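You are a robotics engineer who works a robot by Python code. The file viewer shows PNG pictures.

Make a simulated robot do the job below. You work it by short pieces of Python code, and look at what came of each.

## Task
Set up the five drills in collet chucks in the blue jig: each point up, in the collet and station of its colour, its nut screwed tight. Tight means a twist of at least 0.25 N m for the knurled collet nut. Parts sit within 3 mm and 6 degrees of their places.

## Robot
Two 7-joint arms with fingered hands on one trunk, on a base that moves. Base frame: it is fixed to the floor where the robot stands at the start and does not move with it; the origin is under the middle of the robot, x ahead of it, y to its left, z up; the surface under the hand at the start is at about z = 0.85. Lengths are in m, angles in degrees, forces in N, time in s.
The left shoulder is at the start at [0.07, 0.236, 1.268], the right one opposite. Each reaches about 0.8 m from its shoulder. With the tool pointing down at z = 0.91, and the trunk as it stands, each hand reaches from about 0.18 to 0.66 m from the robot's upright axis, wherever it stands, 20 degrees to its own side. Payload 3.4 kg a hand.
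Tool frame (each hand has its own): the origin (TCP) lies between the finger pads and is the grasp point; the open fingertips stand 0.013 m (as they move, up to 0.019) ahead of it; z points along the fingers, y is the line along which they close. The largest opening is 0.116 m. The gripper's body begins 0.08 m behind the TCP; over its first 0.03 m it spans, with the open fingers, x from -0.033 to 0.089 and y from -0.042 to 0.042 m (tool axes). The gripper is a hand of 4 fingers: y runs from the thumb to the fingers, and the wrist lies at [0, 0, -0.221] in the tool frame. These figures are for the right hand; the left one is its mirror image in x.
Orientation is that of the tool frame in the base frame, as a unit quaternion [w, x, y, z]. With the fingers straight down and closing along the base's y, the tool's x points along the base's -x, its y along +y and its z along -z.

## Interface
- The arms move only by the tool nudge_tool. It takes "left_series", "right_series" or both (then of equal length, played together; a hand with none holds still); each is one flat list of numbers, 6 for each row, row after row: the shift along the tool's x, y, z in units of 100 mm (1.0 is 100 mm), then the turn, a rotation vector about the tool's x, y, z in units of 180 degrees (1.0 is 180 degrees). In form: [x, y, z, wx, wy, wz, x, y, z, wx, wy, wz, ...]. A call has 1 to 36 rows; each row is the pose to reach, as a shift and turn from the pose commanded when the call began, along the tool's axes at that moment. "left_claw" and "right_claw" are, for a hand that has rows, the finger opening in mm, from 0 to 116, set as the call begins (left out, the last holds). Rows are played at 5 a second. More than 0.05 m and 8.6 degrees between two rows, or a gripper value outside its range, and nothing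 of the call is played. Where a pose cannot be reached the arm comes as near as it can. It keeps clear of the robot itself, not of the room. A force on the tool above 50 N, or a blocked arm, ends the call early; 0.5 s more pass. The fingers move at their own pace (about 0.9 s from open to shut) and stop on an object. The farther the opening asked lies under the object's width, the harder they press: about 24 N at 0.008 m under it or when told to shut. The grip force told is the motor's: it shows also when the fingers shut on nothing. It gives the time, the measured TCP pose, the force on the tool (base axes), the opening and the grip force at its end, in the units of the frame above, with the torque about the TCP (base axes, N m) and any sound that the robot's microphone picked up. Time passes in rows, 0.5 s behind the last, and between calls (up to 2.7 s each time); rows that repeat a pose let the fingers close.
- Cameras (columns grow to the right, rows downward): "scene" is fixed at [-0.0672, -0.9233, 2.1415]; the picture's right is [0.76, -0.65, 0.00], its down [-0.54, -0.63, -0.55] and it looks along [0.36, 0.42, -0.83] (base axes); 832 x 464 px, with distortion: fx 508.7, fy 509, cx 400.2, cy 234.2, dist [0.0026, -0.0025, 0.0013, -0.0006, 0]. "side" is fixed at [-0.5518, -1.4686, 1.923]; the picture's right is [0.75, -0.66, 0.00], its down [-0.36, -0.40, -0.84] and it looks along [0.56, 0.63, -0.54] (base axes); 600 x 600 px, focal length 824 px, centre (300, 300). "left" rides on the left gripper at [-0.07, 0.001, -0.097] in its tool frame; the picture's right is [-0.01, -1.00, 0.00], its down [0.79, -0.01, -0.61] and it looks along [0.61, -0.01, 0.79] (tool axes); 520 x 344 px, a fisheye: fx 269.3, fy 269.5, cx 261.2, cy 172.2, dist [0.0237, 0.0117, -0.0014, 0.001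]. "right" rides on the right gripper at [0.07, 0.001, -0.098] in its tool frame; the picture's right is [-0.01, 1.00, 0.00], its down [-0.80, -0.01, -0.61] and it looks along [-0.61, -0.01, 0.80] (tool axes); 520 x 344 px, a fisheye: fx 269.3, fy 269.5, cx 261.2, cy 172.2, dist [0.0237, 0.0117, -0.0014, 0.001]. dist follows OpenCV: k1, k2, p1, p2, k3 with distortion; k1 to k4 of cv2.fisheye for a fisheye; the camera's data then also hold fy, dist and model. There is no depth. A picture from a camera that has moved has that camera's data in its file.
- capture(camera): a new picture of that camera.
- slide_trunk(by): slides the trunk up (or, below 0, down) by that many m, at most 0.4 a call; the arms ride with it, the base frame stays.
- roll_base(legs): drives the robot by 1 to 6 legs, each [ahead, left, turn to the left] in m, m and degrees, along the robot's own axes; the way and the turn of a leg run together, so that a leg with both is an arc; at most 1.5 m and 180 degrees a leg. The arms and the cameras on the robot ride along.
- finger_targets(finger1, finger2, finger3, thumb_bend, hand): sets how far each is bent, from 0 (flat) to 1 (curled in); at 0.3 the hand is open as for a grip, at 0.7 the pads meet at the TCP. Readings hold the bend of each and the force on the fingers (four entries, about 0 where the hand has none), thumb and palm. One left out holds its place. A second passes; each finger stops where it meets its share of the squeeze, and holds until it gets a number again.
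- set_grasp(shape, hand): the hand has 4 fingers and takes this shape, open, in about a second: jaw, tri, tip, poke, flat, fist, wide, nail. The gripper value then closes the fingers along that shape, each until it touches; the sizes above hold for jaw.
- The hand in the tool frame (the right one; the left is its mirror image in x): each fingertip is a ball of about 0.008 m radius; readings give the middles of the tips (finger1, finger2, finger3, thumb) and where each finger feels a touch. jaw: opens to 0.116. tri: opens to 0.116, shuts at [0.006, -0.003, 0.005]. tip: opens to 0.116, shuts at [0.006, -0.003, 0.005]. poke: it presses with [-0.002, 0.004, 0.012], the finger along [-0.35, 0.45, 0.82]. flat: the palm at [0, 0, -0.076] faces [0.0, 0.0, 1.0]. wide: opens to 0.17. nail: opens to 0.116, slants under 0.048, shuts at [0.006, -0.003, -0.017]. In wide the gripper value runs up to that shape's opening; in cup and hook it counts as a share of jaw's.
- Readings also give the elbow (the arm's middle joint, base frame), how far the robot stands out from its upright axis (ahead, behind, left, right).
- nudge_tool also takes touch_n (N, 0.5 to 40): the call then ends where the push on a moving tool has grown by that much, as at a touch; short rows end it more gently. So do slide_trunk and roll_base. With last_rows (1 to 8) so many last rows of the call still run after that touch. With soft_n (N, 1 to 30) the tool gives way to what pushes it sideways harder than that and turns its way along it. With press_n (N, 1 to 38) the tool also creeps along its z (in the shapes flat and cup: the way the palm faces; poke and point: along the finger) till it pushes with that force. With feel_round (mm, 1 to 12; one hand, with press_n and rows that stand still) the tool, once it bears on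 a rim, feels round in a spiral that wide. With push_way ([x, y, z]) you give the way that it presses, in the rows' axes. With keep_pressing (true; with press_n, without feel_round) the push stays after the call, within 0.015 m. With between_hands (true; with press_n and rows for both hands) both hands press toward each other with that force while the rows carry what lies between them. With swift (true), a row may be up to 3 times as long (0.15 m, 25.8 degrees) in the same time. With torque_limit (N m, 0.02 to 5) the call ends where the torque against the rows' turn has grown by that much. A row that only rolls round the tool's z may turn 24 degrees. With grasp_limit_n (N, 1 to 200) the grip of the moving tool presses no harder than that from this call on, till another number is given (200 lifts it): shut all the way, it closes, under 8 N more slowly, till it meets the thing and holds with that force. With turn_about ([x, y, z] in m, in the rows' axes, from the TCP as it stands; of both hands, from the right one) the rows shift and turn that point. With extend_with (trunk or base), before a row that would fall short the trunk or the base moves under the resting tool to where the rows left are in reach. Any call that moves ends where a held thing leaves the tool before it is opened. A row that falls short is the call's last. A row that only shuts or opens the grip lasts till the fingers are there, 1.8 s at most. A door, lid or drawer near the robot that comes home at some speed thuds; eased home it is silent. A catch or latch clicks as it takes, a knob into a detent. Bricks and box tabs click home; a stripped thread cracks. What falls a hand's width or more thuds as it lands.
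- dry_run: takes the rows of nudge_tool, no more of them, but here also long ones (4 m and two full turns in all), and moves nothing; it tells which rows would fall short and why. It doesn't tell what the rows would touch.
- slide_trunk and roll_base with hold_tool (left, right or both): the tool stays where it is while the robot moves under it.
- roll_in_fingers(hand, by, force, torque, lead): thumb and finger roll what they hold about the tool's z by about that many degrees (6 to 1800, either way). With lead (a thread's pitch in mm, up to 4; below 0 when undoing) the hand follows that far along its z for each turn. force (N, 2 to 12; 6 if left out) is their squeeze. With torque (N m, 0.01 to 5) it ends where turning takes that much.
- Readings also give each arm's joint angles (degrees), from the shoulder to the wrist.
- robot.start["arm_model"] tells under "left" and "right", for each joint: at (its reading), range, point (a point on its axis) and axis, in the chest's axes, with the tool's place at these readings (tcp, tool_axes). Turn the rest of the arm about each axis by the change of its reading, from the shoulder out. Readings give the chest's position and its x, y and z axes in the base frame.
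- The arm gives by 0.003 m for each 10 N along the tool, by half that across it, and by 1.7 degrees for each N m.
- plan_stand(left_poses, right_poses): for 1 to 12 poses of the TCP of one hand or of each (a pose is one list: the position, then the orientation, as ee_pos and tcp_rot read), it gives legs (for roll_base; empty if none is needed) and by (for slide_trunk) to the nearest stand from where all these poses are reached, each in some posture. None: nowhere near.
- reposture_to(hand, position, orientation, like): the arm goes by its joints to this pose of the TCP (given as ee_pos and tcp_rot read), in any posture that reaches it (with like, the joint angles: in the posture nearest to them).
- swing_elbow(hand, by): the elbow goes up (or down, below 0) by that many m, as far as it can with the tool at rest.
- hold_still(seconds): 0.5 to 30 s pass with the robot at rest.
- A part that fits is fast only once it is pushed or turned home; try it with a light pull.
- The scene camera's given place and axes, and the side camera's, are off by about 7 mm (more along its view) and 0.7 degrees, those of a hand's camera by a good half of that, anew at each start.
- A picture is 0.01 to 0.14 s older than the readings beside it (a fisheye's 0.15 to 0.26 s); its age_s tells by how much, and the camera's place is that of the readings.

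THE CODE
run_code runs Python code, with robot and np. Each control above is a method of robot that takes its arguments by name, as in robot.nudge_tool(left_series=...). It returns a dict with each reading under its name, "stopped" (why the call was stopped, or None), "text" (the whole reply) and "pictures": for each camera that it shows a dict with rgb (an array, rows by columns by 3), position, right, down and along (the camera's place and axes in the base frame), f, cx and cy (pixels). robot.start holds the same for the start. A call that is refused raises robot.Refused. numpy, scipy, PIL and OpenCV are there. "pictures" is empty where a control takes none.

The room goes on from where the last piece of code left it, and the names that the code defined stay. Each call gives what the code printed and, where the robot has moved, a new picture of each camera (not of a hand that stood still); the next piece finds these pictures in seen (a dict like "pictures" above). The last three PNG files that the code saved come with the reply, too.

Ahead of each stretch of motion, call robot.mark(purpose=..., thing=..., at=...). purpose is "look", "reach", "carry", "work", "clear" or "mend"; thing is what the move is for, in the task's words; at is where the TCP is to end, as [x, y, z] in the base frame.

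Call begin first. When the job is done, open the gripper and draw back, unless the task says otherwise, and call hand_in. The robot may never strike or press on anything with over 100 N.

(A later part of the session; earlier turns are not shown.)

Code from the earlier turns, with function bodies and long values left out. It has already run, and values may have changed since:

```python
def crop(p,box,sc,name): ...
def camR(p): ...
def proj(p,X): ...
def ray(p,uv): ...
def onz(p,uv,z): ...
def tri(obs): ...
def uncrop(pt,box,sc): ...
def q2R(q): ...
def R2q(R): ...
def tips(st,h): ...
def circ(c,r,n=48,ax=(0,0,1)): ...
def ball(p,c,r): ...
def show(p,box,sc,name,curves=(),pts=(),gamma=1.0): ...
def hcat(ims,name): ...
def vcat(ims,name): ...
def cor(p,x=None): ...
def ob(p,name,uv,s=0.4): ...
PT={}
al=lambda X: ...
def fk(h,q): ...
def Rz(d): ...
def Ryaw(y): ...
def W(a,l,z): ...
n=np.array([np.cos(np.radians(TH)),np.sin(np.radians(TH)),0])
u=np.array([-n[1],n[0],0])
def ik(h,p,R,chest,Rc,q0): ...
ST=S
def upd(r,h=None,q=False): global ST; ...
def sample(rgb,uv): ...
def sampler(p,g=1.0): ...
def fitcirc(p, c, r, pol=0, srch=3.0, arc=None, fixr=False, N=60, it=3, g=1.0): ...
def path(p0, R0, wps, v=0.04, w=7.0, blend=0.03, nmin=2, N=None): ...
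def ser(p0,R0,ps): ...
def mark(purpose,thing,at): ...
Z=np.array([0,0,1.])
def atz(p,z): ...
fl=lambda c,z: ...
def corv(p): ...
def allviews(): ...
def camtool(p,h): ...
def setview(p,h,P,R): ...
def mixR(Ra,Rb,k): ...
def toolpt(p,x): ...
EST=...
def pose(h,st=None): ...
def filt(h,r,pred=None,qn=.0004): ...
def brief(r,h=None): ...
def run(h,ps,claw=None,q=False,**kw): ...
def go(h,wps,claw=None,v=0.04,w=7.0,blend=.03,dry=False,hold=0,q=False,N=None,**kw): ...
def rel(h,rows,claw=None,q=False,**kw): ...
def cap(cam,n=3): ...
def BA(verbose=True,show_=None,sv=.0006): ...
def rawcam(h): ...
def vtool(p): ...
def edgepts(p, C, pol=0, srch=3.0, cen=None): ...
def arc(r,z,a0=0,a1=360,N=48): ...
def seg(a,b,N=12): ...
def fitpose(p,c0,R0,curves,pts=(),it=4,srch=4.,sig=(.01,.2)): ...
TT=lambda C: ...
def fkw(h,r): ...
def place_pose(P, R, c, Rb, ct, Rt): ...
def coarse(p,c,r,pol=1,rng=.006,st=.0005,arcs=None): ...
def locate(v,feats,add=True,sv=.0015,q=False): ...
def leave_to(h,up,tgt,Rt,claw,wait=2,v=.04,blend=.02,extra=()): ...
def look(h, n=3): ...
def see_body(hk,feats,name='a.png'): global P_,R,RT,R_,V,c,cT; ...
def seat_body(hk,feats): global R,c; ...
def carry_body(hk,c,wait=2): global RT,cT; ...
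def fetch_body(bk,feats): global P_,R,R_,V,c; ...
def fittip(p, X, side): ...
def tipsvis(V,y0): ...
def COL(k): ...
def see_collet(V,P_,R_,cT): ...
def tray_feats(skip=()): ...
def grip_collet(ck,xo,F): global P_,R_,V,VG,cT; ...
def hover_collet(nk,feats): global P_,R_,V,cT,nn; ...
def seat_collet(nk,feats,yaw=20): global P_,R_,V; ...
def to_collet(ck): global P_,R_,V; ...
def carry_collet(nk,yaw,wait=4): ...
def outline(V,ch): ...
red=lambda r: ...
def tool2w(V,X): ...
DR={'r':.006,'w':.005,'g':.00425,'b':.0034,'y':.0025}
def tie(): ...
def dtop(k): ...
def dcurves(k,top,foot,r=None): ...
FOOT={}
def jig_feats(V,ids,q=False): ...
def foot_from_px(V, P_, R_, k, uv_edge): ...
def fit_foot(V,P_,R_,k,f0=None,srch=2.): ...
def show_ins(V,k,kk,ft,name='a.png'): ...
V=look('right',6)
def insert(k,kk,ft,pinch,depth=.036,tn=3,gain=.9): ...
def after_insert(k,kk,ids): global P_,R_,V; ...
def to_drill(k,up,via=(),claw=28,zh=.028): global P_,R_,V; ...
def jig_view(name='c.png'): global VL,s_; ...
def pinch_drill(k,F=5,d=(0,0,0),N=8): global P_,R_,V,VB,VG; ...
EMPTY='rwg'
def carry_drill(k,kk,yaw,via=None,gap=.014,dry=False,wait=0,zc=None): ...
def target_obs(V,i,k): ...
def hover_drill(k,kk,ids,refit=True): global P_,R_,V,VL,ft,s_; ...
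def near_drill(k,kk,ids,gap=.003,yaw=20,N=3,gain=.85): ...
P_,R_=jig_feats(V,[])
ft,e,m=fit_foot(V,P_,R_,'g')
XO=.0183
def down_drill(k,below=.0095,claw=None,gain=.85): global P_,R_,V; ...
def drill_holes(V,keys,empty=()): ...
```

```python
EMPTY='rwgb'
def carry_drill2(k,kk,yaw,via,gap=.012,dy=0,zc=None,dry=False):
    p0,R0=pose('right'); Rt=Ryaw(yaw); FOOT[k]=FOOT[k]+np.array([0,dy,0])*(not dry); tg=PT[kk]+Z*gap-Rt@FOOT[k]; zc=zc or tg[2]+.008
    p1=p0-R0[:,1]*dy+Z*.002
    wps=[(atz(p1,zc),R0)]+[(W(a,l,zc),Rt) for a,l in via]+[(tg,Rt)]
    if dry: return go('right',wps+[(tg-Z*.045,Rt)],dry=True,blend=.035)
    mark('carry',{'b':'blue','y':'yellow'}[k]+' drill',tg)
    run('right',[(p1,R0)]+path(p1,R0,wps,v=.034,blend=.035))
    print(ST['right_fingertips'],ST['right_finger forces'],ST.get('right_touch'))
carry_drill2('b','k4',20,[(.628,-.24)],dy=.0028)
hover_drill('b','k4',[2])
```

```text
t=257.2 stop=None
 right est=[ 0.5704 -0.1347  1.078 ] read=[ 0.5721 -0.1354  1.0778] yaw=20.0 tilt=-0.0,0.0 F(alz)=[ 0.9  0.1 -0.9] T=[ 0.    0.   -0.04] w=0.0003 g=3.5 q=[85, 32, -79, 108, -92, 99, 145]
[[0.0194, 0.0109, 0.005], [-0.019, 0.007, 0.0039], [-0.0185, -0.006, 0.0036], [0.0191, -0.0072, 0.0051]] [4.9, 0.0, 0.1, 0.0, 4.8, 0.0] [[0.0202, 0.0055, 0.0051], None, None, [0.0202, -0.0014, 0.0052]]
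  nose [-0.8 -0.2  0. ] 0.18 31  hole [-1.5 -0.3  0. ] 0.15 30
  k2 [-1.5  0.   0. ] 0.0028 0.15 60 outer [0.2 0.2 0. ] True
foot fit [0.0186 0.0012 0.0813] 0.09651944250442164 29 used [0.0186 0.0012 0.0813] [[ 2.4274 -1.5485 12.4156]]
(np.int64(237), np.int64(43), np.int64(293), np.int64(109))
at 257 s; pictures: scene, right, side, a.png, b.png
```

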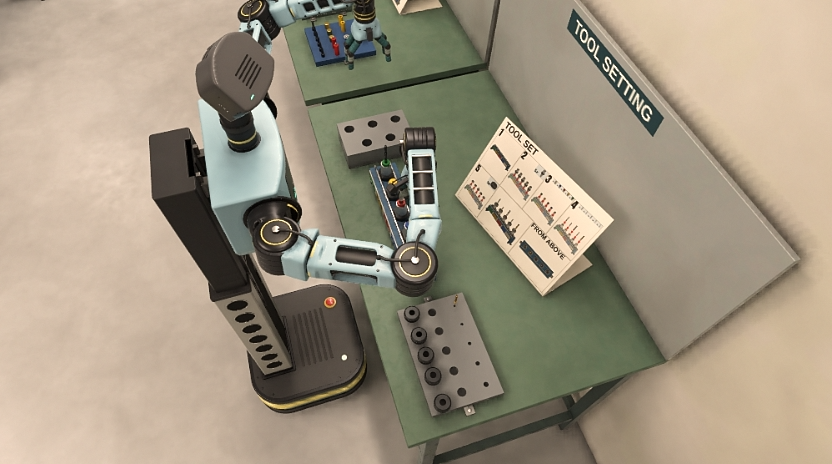

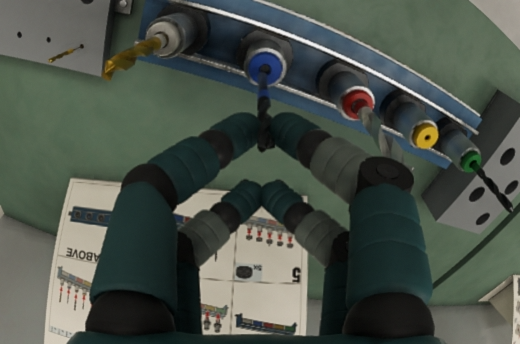

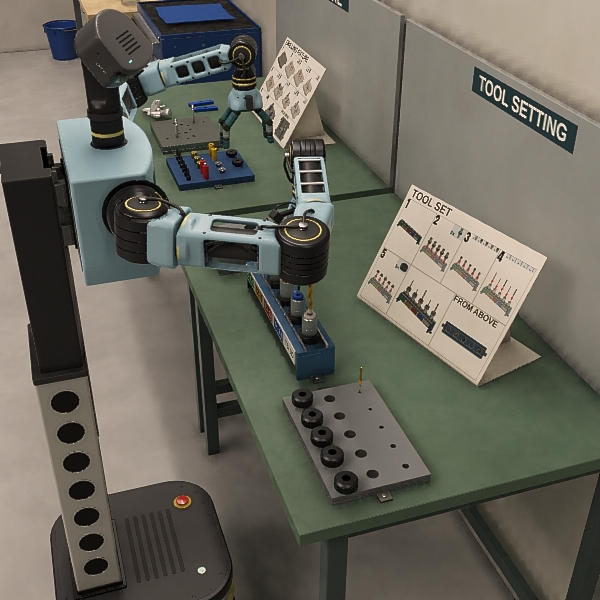

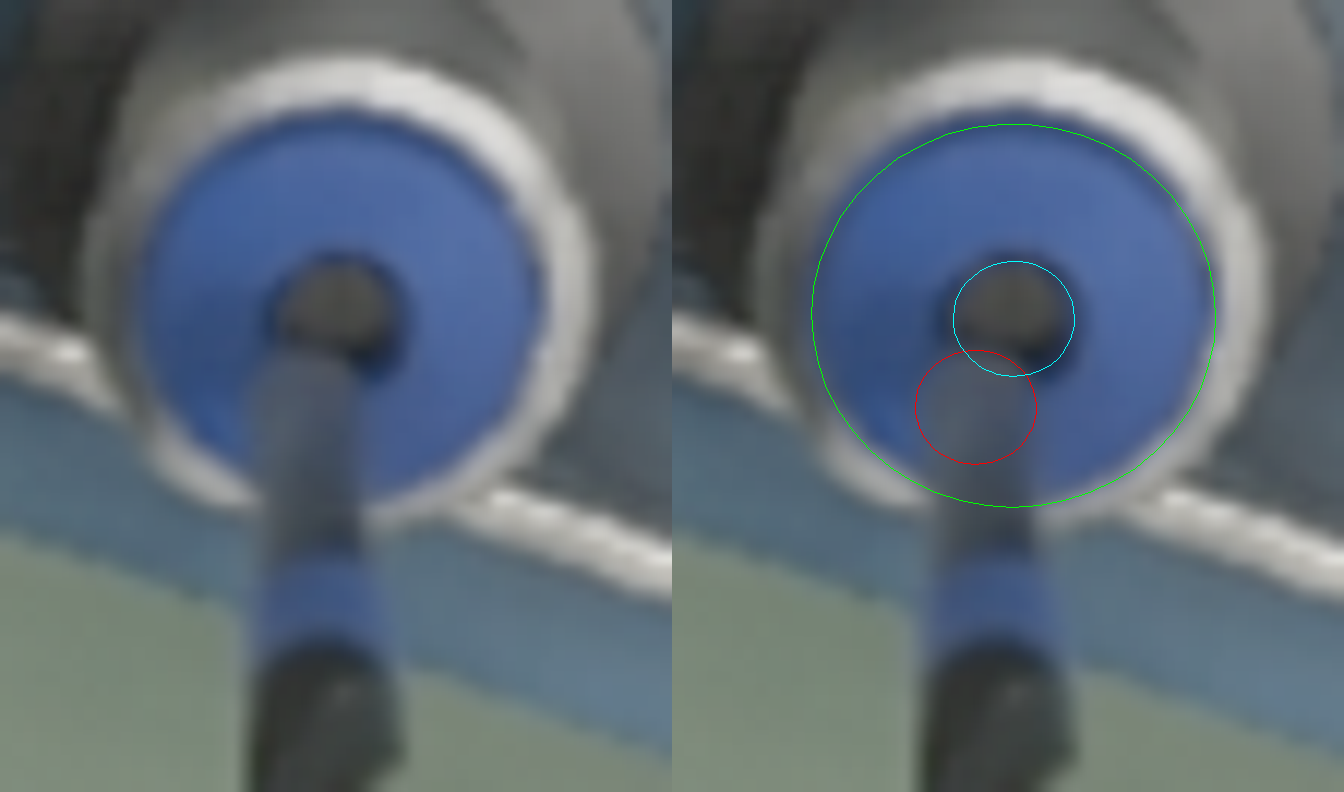

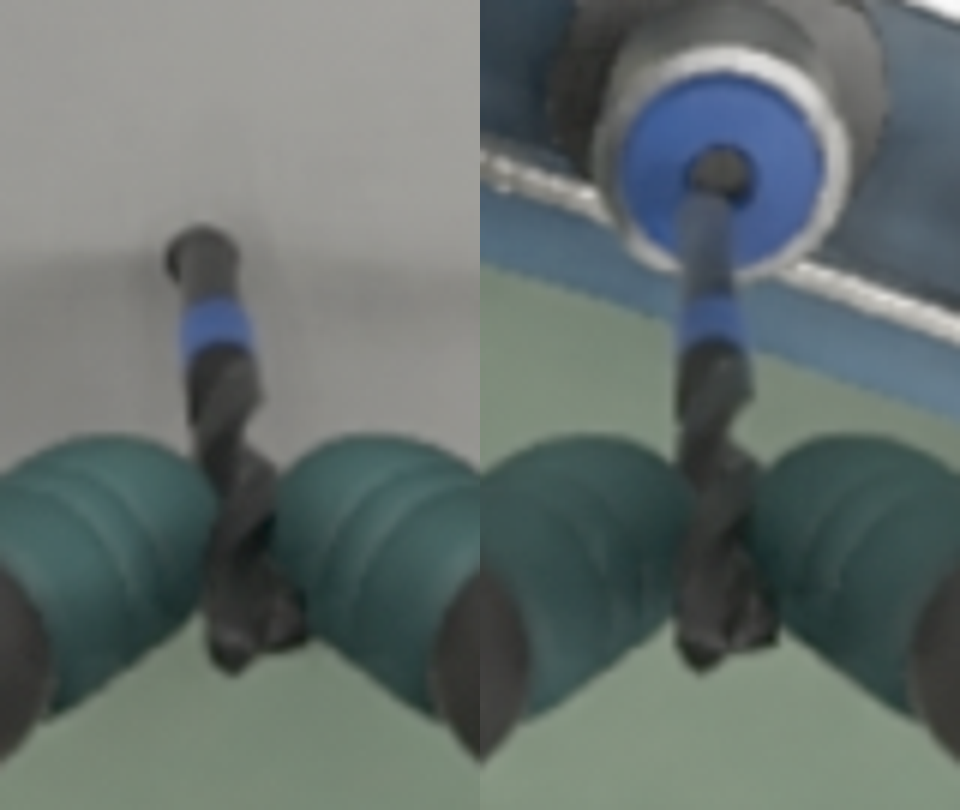

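```python
near_drill('b','k4',[2])
```

```text
t=258.3 stop=None
 right est=[ 0.5684 -0.1334  1.0692] read=[ 0.5676 -0.1335  1.0694] yaw=20.0 tilt=-0.1,-0.0 F(alz)=[0.6 0.2 0.2] T=[-0.01  0.06  0.  ] w=0.0003 g=3.8 q=[84, 33, -80, 109, -93, 98, 146]
  nose [0.8 0.6 0. ] 0.11 31  hole [0.5 1.  0. ] 0.19 22
  k2 [0.9 0.6 0. ] 0.0031 0.1 60 outer [-0.3 -0.1  0. ] True
foot fit [0.0196 0.0014 0.0813] 0.28274624467875853 26 used [0.0186 0.0012 0.0813] [[-1.0619 -0.5989  3.3207]]
(np.int64(234), np.int64(51), np.int64(290), np.int64(117))
at 258 s; pictures: scene, right, side, a.png, b.png
```

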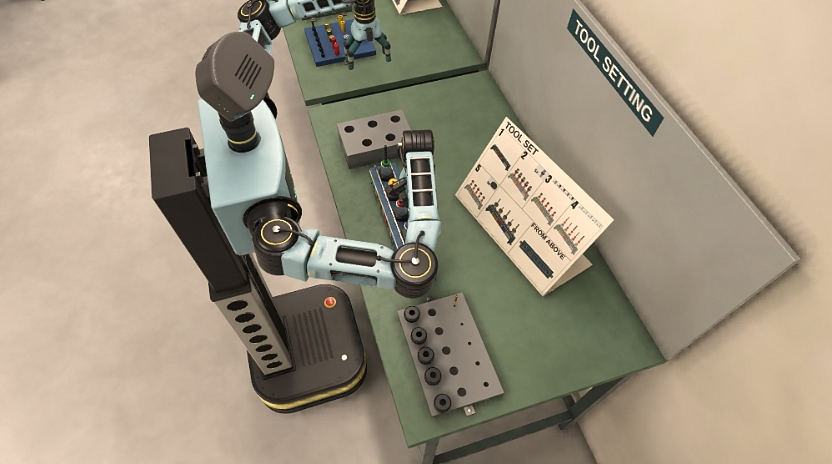

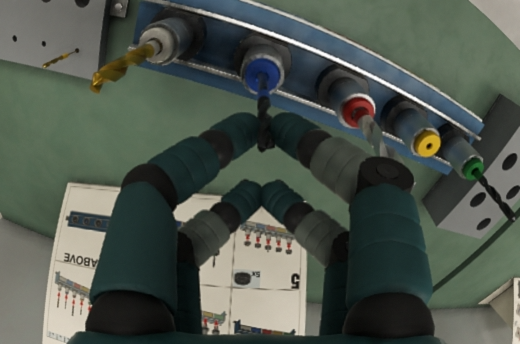

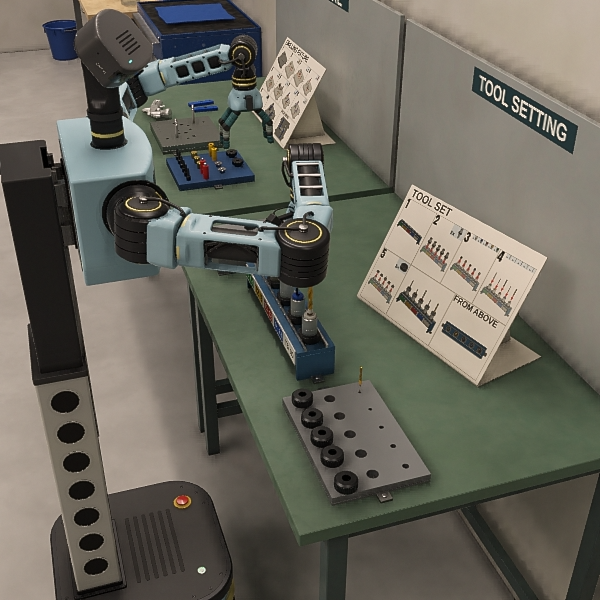

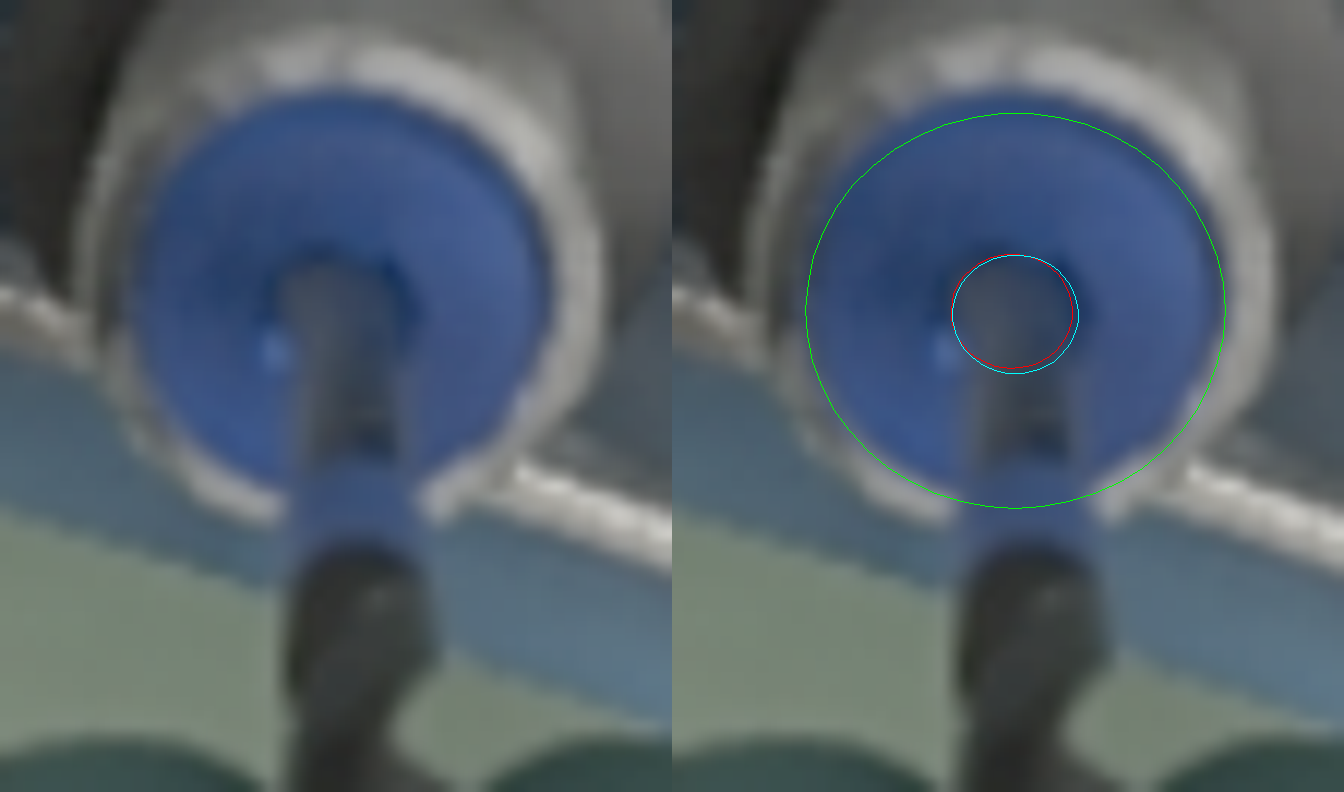

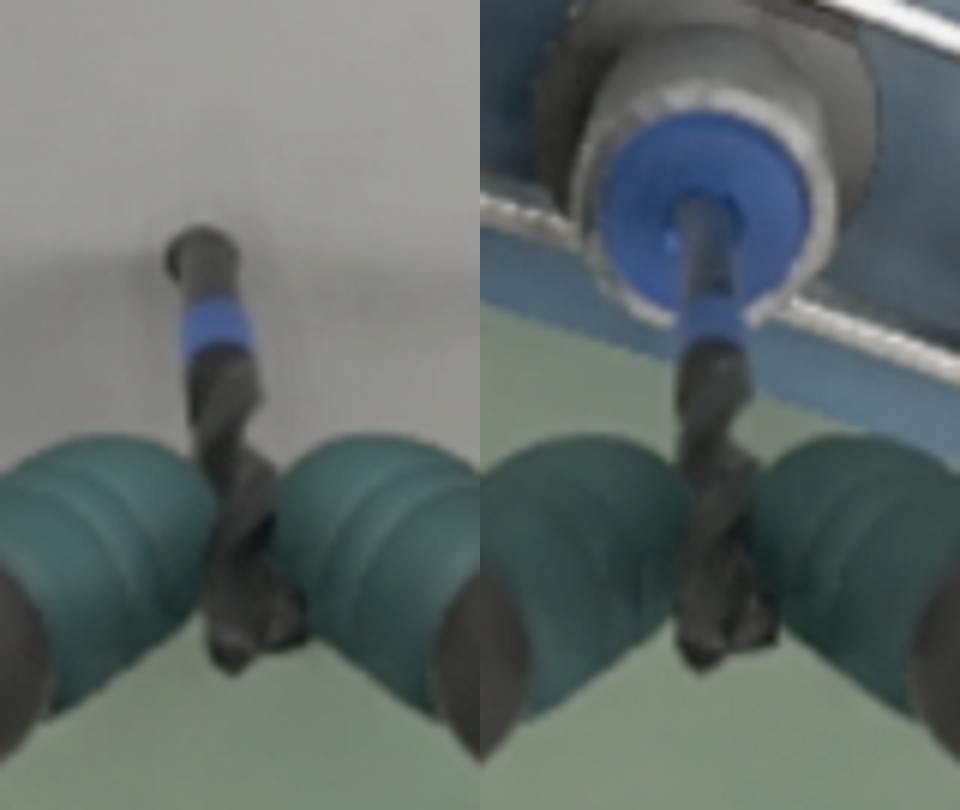

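```python
VI=V; insert('b','k4',ft,(.0190,.0018,.005),depth=.028,tn=2.5,gain=.75); after_insert('b','k4',[2])
```

```text
t=261.6 stop=None
 right est=[ 0.5687 -0.1336  1.0341] read=[ 0.5687 -0.1336  1.0335] yaw=20.0 tilt=-0.1,-0.1 F(alz)=[0.3 0.  0.4] T=[-0.    0.01  0.03] w=0.0003 g=3.9 q=[81, 33, -83, 109, -97, 95, 145]
[[0.0194, 0.0109, 0.005], [-0.019, 0.007, 0.0039], [-0.0185, -0.006, 0.0036], [0.0191, -0.0072, 0.0051]] [5.0, 0.1, 0.1, 0.1, 5.0, 0.0] [[0.0198, 0.0055, 0.0051], None, None, [0.0193, -0.0012, 0.0055]]
foot by the carried offset [[ -0.3884   0.362  -30.3881]]
at 262 s; pictures: scene, right, side, a.png
```

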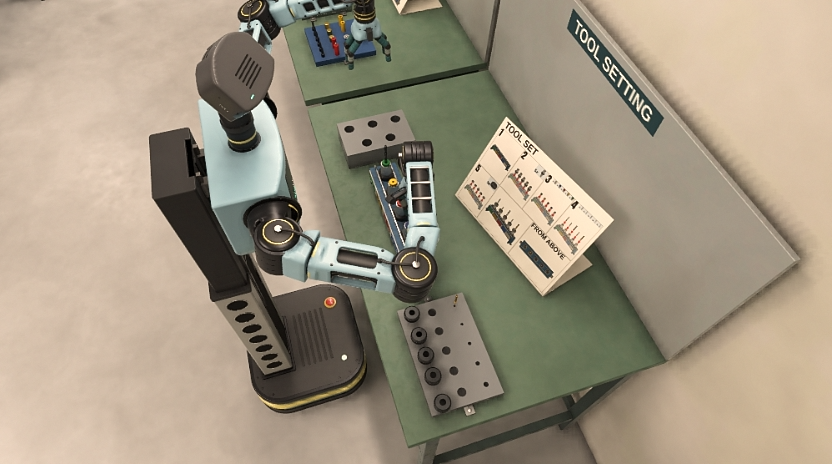

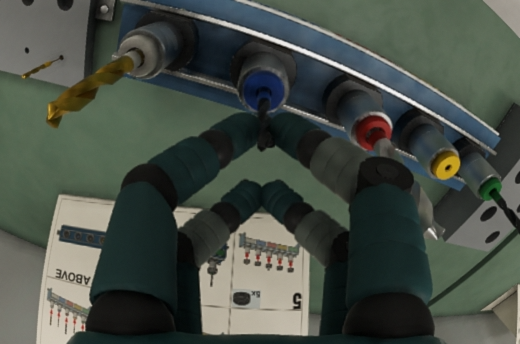

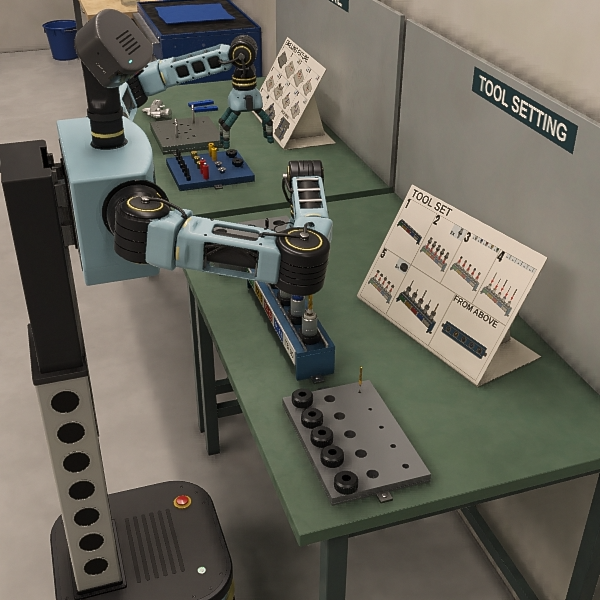

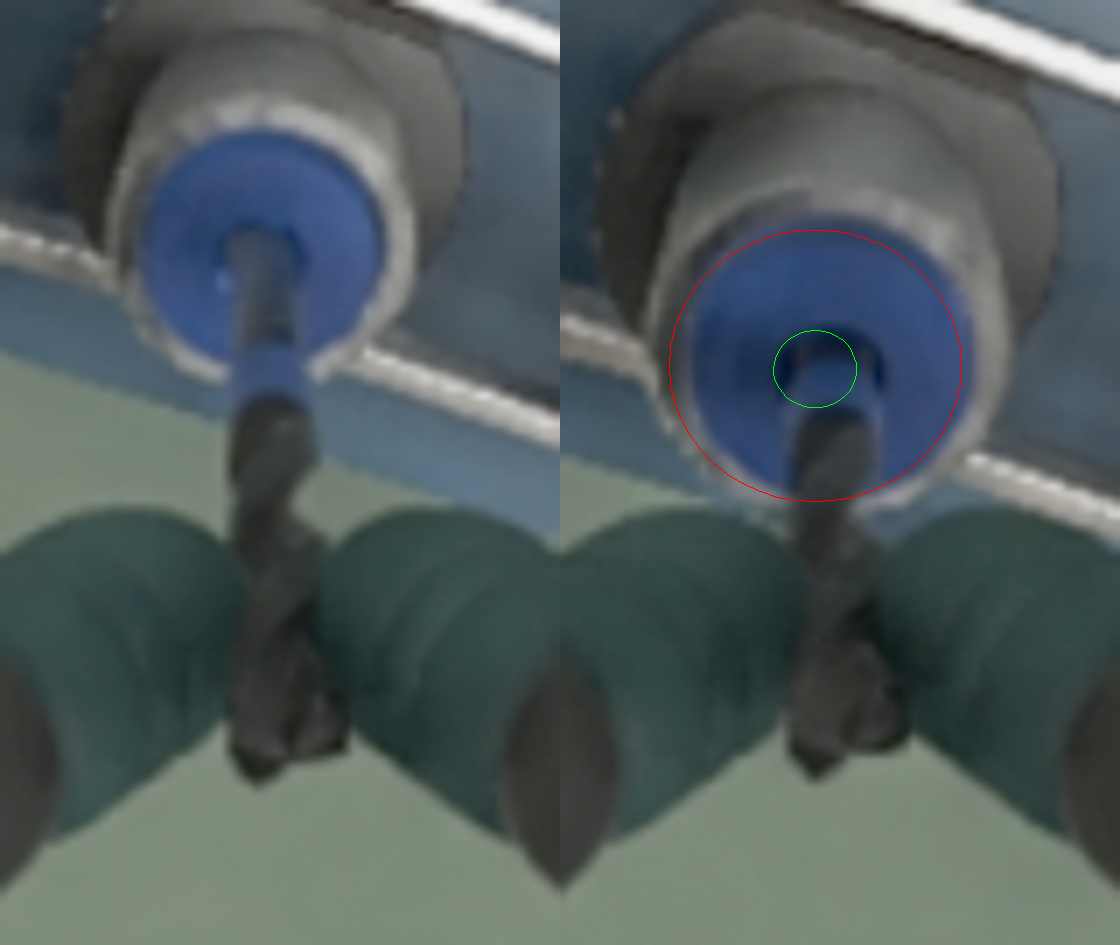

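```python
to_drill('y',1.10,via=[(W(.605,-.25,1.10),Ryaw(10))],claw=18)
```

```text
t=266.4 stop=None
 right est=[ 0.6298 -0.3577  0.9601] read=[ 0.6303 -0.358   0.9583] yaw=0.1 tilt=0.1,0.1 F(alz)=[ 0.2  0.2 -0.1] T=[ 0.01  0.04 -0.01] w=0.0189 g=0.1 q=[72, 60, -83, 97, -100, 83, 127]
 hole r [ 0.5 -1.3  0. ] 0.0064 0.01 60
 hole w [ 0.6 -0.9  0. ] 0.0054 0.08 60
 hole g [ 0.7 -0.4  0. ] 0.0046 0.05 60
 hole b [0.8 0.2 0. ] 0.0038 0.1 60
 hole y [1.3 0.9 0. ] 0.0035 0.16 30
drill top in tool [0.0179 0.0012 0.0253]
at 266 s; pictures: scene, right, side
```

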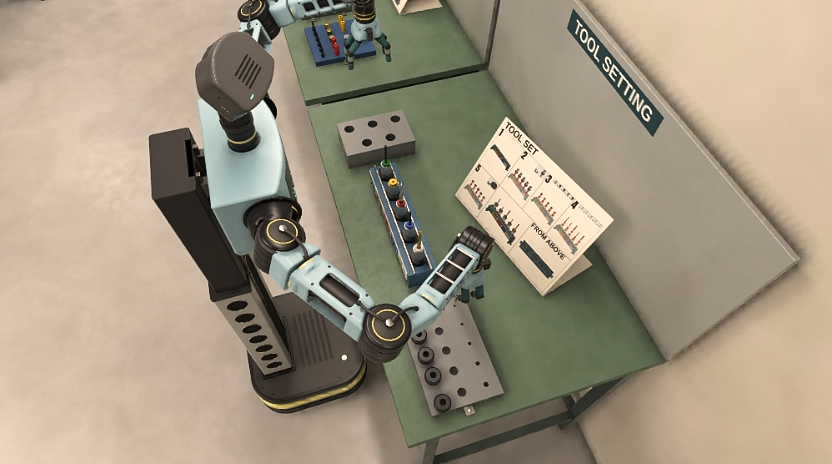

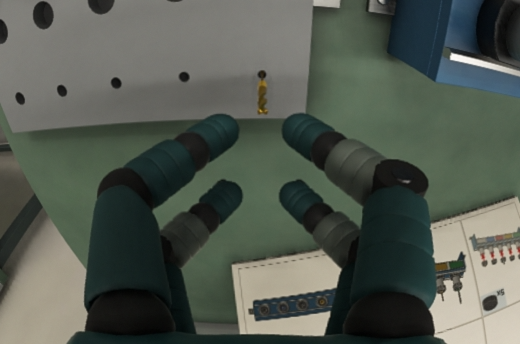

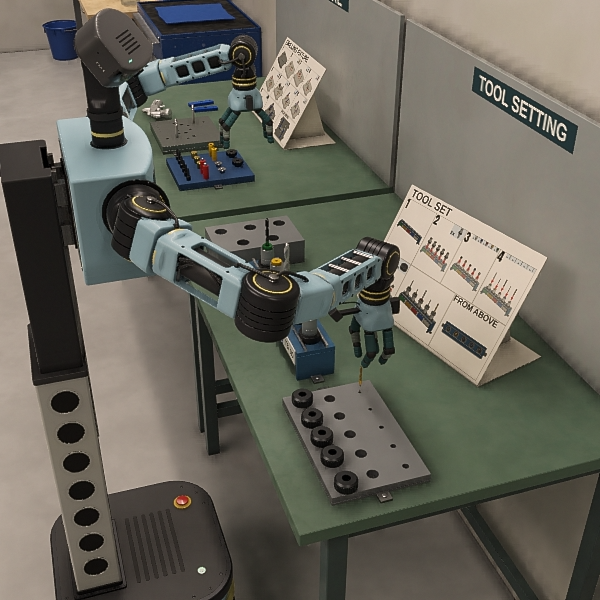

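```python
down_drill('y',claw=14)
```

```text
t=267.7 stop=None
 right est=[ 0.6301 -0.3578  0.9243] read=[ 0.6316 -0.3567  0.9245] yaw=-0.1 tilt=-0.1,-0.0 F(alz)=[-0.7 -0.5  0.2] T=[ 0.02 -0.05  0.  ] w=0.0154 g=0.1 q=[69, 58, -84, 95, -102, 78, 127]
 hole r [-1.3  5.9  0. ] 0.005 0.04 16
 hole w [-2.2  3.5  0. ] 0.0052 0.0 60
 hole g [-2.2  2.2  0. ] 0.0045 0.09 60
 hole b [-2.3  1.   0. ] 0.0037 0.09 60
 hole y [-1.8 -0.3  0. ] 0.0035 0.31 32
drill top in tool [ 0.0208  0.0004 -0.0062]
at 268 s; pictures: scene, right, side, a.png
```

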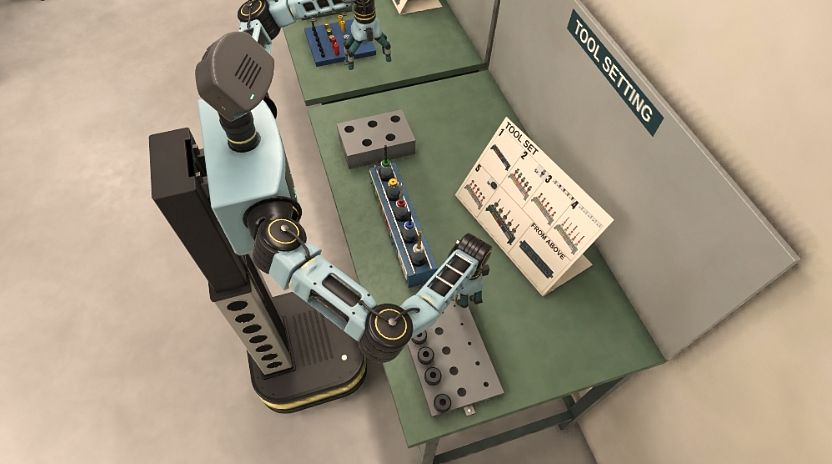

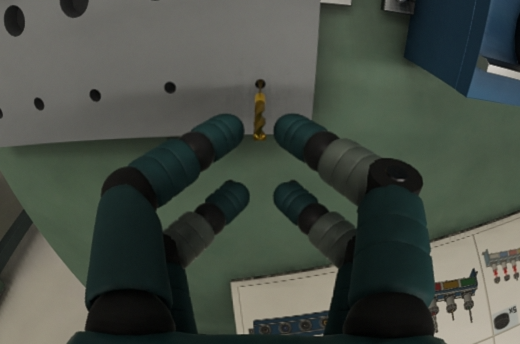

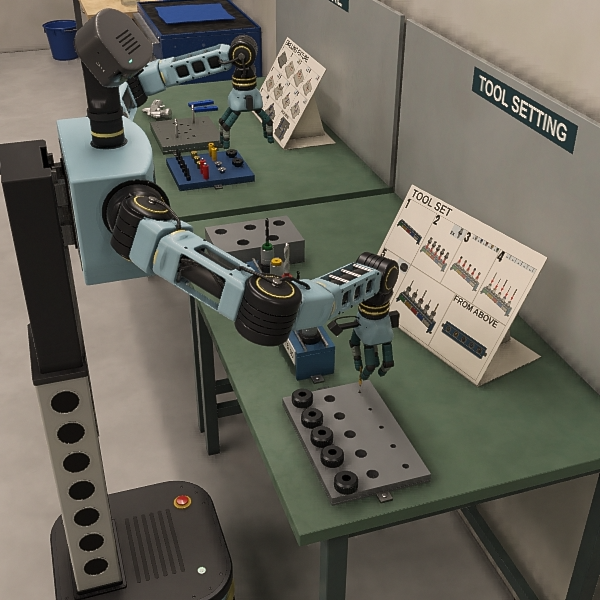

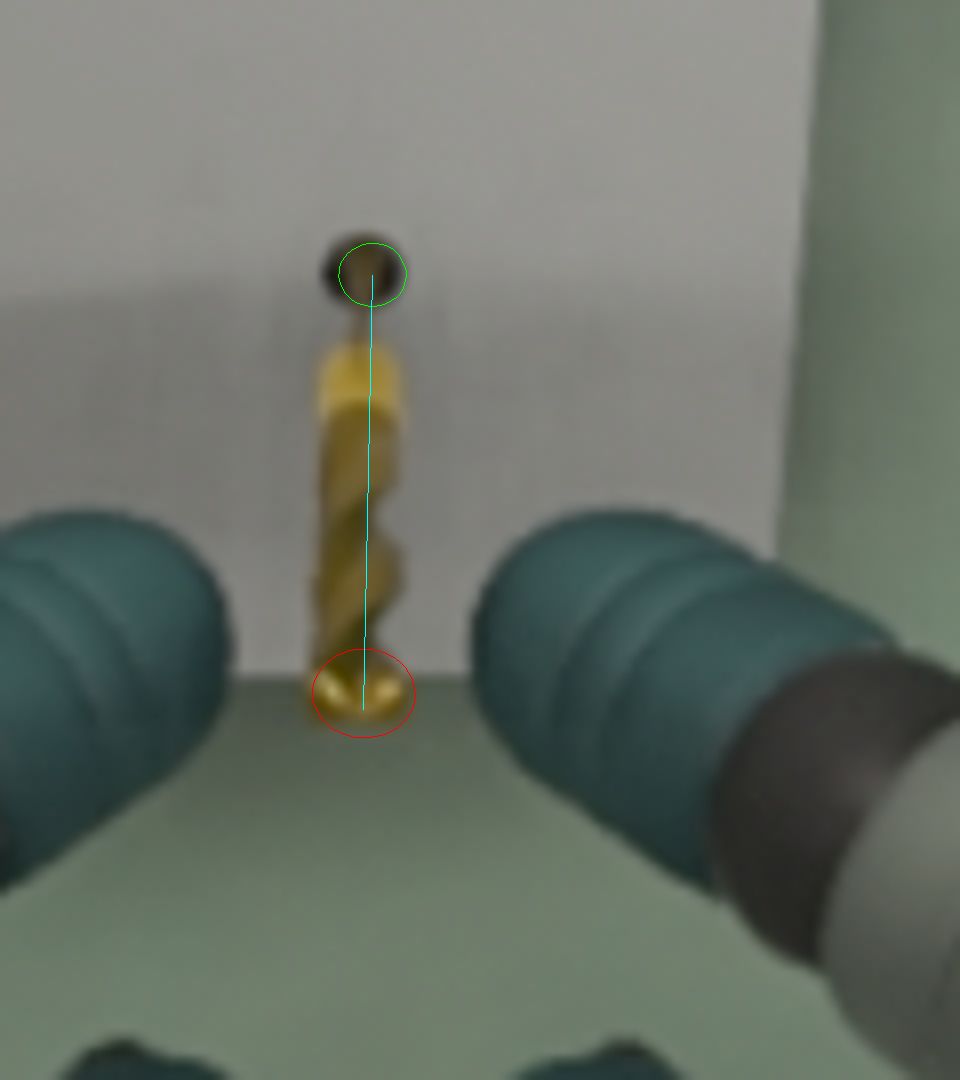

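```python
Vold=V
V=look('right',6); drill_holes(V,'wgby',EMPTY); BA(False,sv=.001); P_,R_=vtool(V)
print(al(P_),'drill top in tool',R_.T@(dtop('y')-P_))
p=corv(V)
hcat([show(p,(0,0,340,160),3,None,[circ(PT['db'+k],DR[k]+.0005) for k in 'rwgby']+[circ(PT['e%d'%i],.0112) for i in range(1,6)],gamma=.8)],'b.png')
show(p,(215,50,335,185),8,'a.png',dcurves('y',dtop('y'),PT['dby']),gamma=.7)
```

```text
 hole w [-0.9  1.6  0. ] 0.0053 0.0 60
 hole g [-1.  1.  0.] 0.0045 0.01 60
 hole b [-1.   0.4  0. ] 0.0037 0.08 60
 hole y [-0.6 -0.3  0. ] 0.0035 0.25 33
[[ 0.6316 -0.3574  0.9278]] drill top in tool [ 0.0206 -0.     -0.0058]
at 268 s; pictures: b.png, a.png
```

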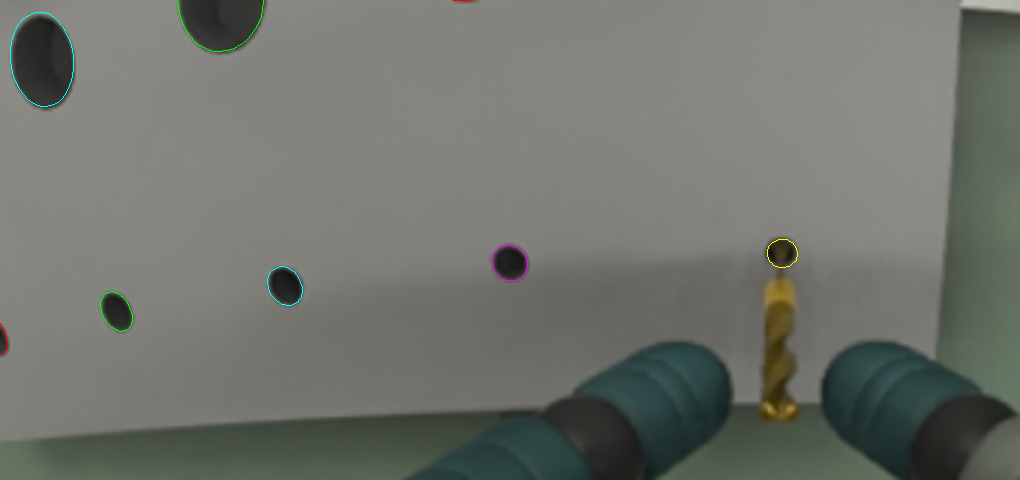

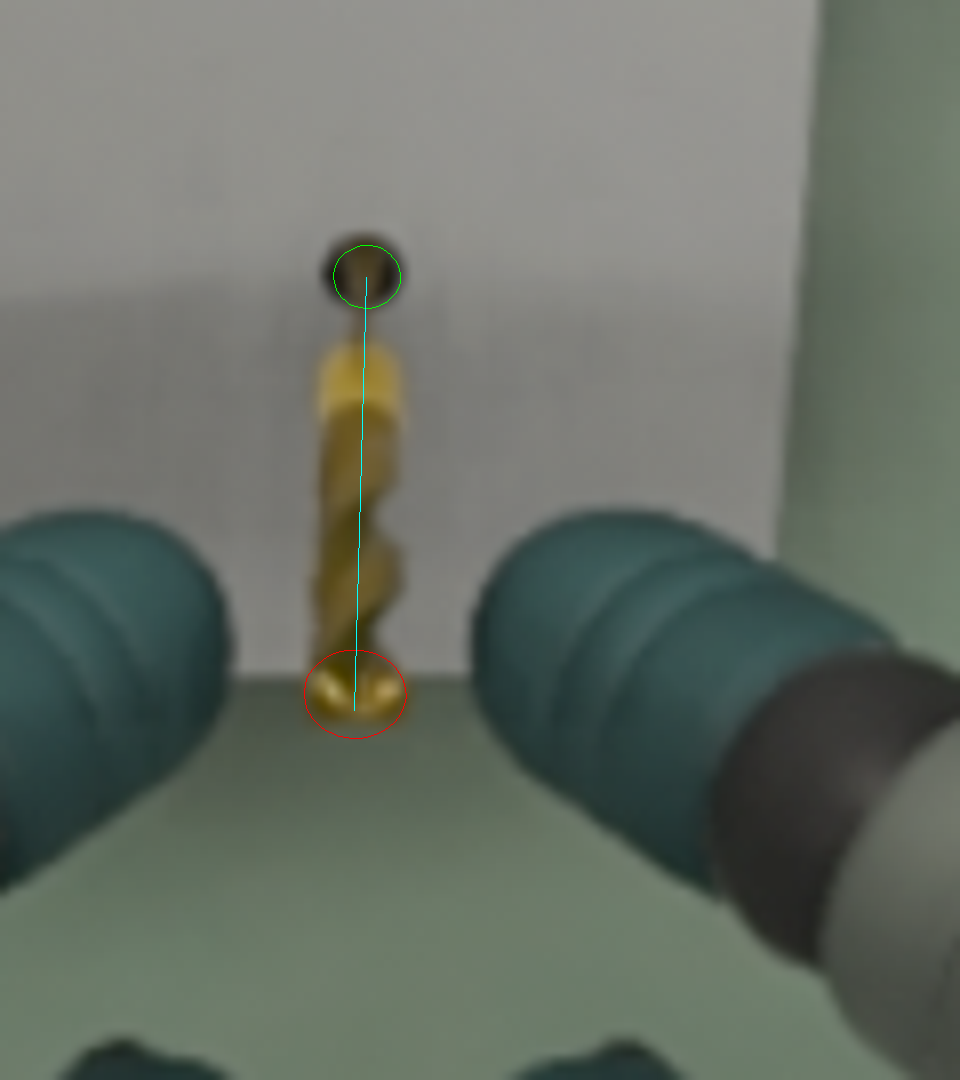

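```python
EST['right']=[P_,R_,.0006**2]
d=-.0019*n-.0008*u-Z*.003
rel('right',[d*.6,d])
V=look('right',6); drill_holes(V,'wgby',EMPTY); BA(False,sv=.001); P_,R_=vtool(V); EST['right']=[P_,R_,.0006**2]
print(al(P_),'drill top in tool',R_.T@(dtop('y')-P_))
p=corv(V)
show(p,(215,50,335,185),8,'a.png',dcurves('y',dtop('y'),PT['dby']),gamma=.7)
```

```text
t=268.5 stop=None
 right est=[ 0.6297 -0.3582  0.9238] read=[ 0.6297 -0.3583  0.9218] yaw=-0.2 tilt=-0.2,-0.1 F(alz)=[ 0.3  0.6 -0.6] T=[-0.    0.01  0.01] w=0.0152 g=0.1 q=[68, 59, -84, 95, -103, 78, 127]
 hole w [ 0.2 -3.   0. ] 0.0054 0.03 60
 hole g [ 0.3 -2.4  0. ] 0.0046 0.09 60
 hole b [ 0.3 -1.9  0. ] 0.0038 0.05 60
 hole y [ 0.7 -1.5  0. ] 0.0035 0.34 35
[[ 0.6292 -0.3582  0.923 ]] drill top in tool [ 0.0182  0.0007 -0.0107]
at 268 s; pictures: scene, right, side, a.png
```

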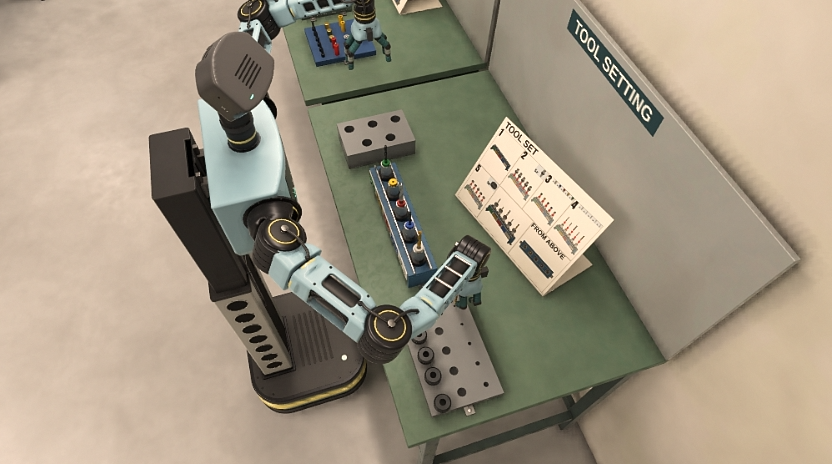

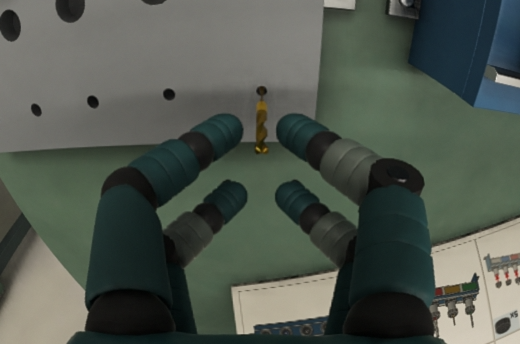

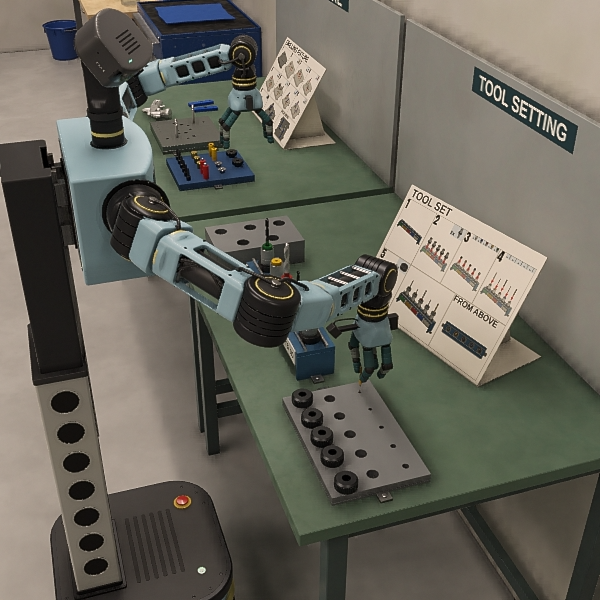

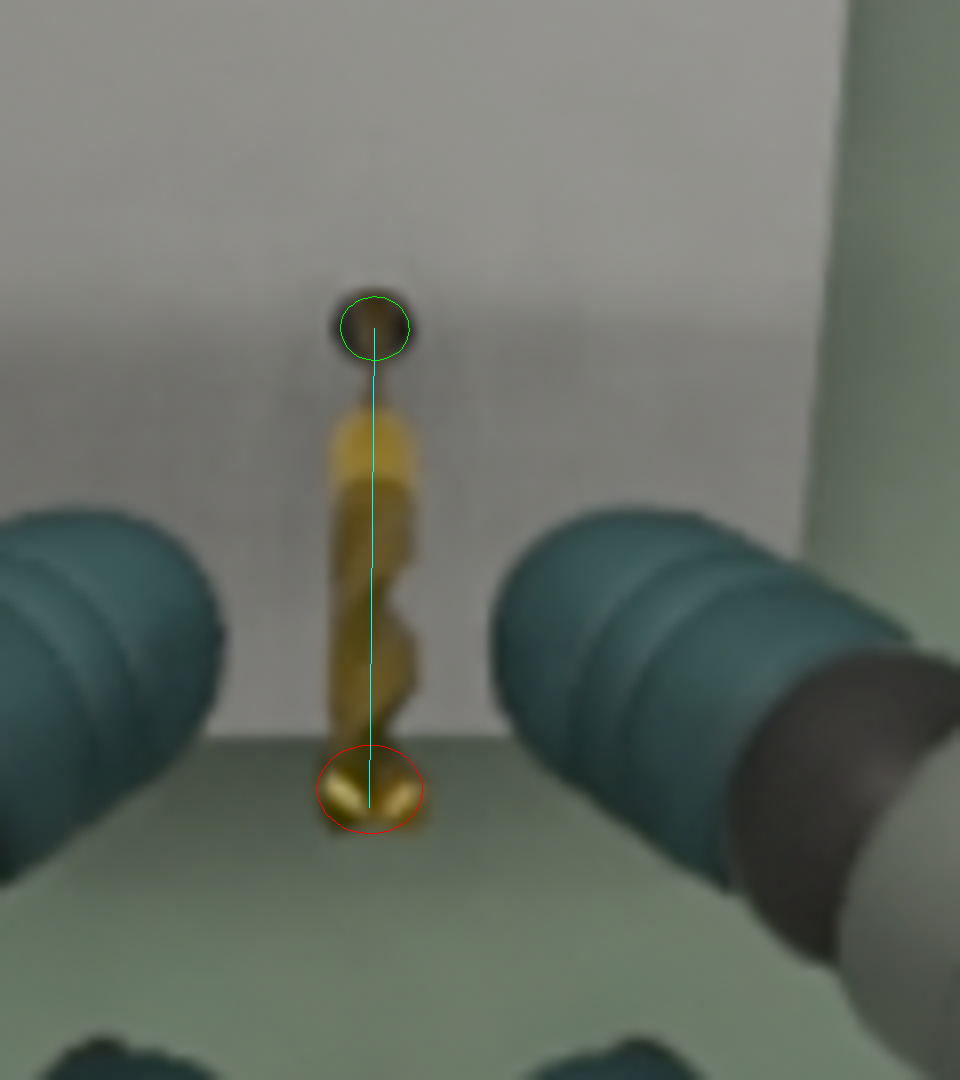

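```python
mark('reach','yellow drill',pose('right')[0])
pinch_drill('y',F=4,N=7)
```

```text
t=270.4 stop=None
 right est=[ 0.6294 -0.3582  0.9226] read=[ 0.6297 -0.3581  0.9219] yaw=-0.2 tilt=-0.3,-0.0 F(alz)m=[-0.1 -0.   0. ] T=[-0.01 -0.01 -0.02] w=0.0000 g=3.8 q=[68, 59, -84, 95, -103, 78, 127]
[[0.0196, 0.0103, 0.0047], [-0.0191, 0.0071, 0.0031], [-0.0189, -0.006, 0.004], [0.0193, -0.0069, 0.0043]] [4.1, 0.0, 0.1, 0.1, 4.1, 0.0] [[0.0171, 0.0049, 0.0043], None, None, [0.0164, -0.0014, 0.0058]]
drill top in tool [ 0.018   0.0018 -0.01  ] foot [0.0183 0.002  0.0696]
at 270 s; pictures: scene, right, side, a.png
```

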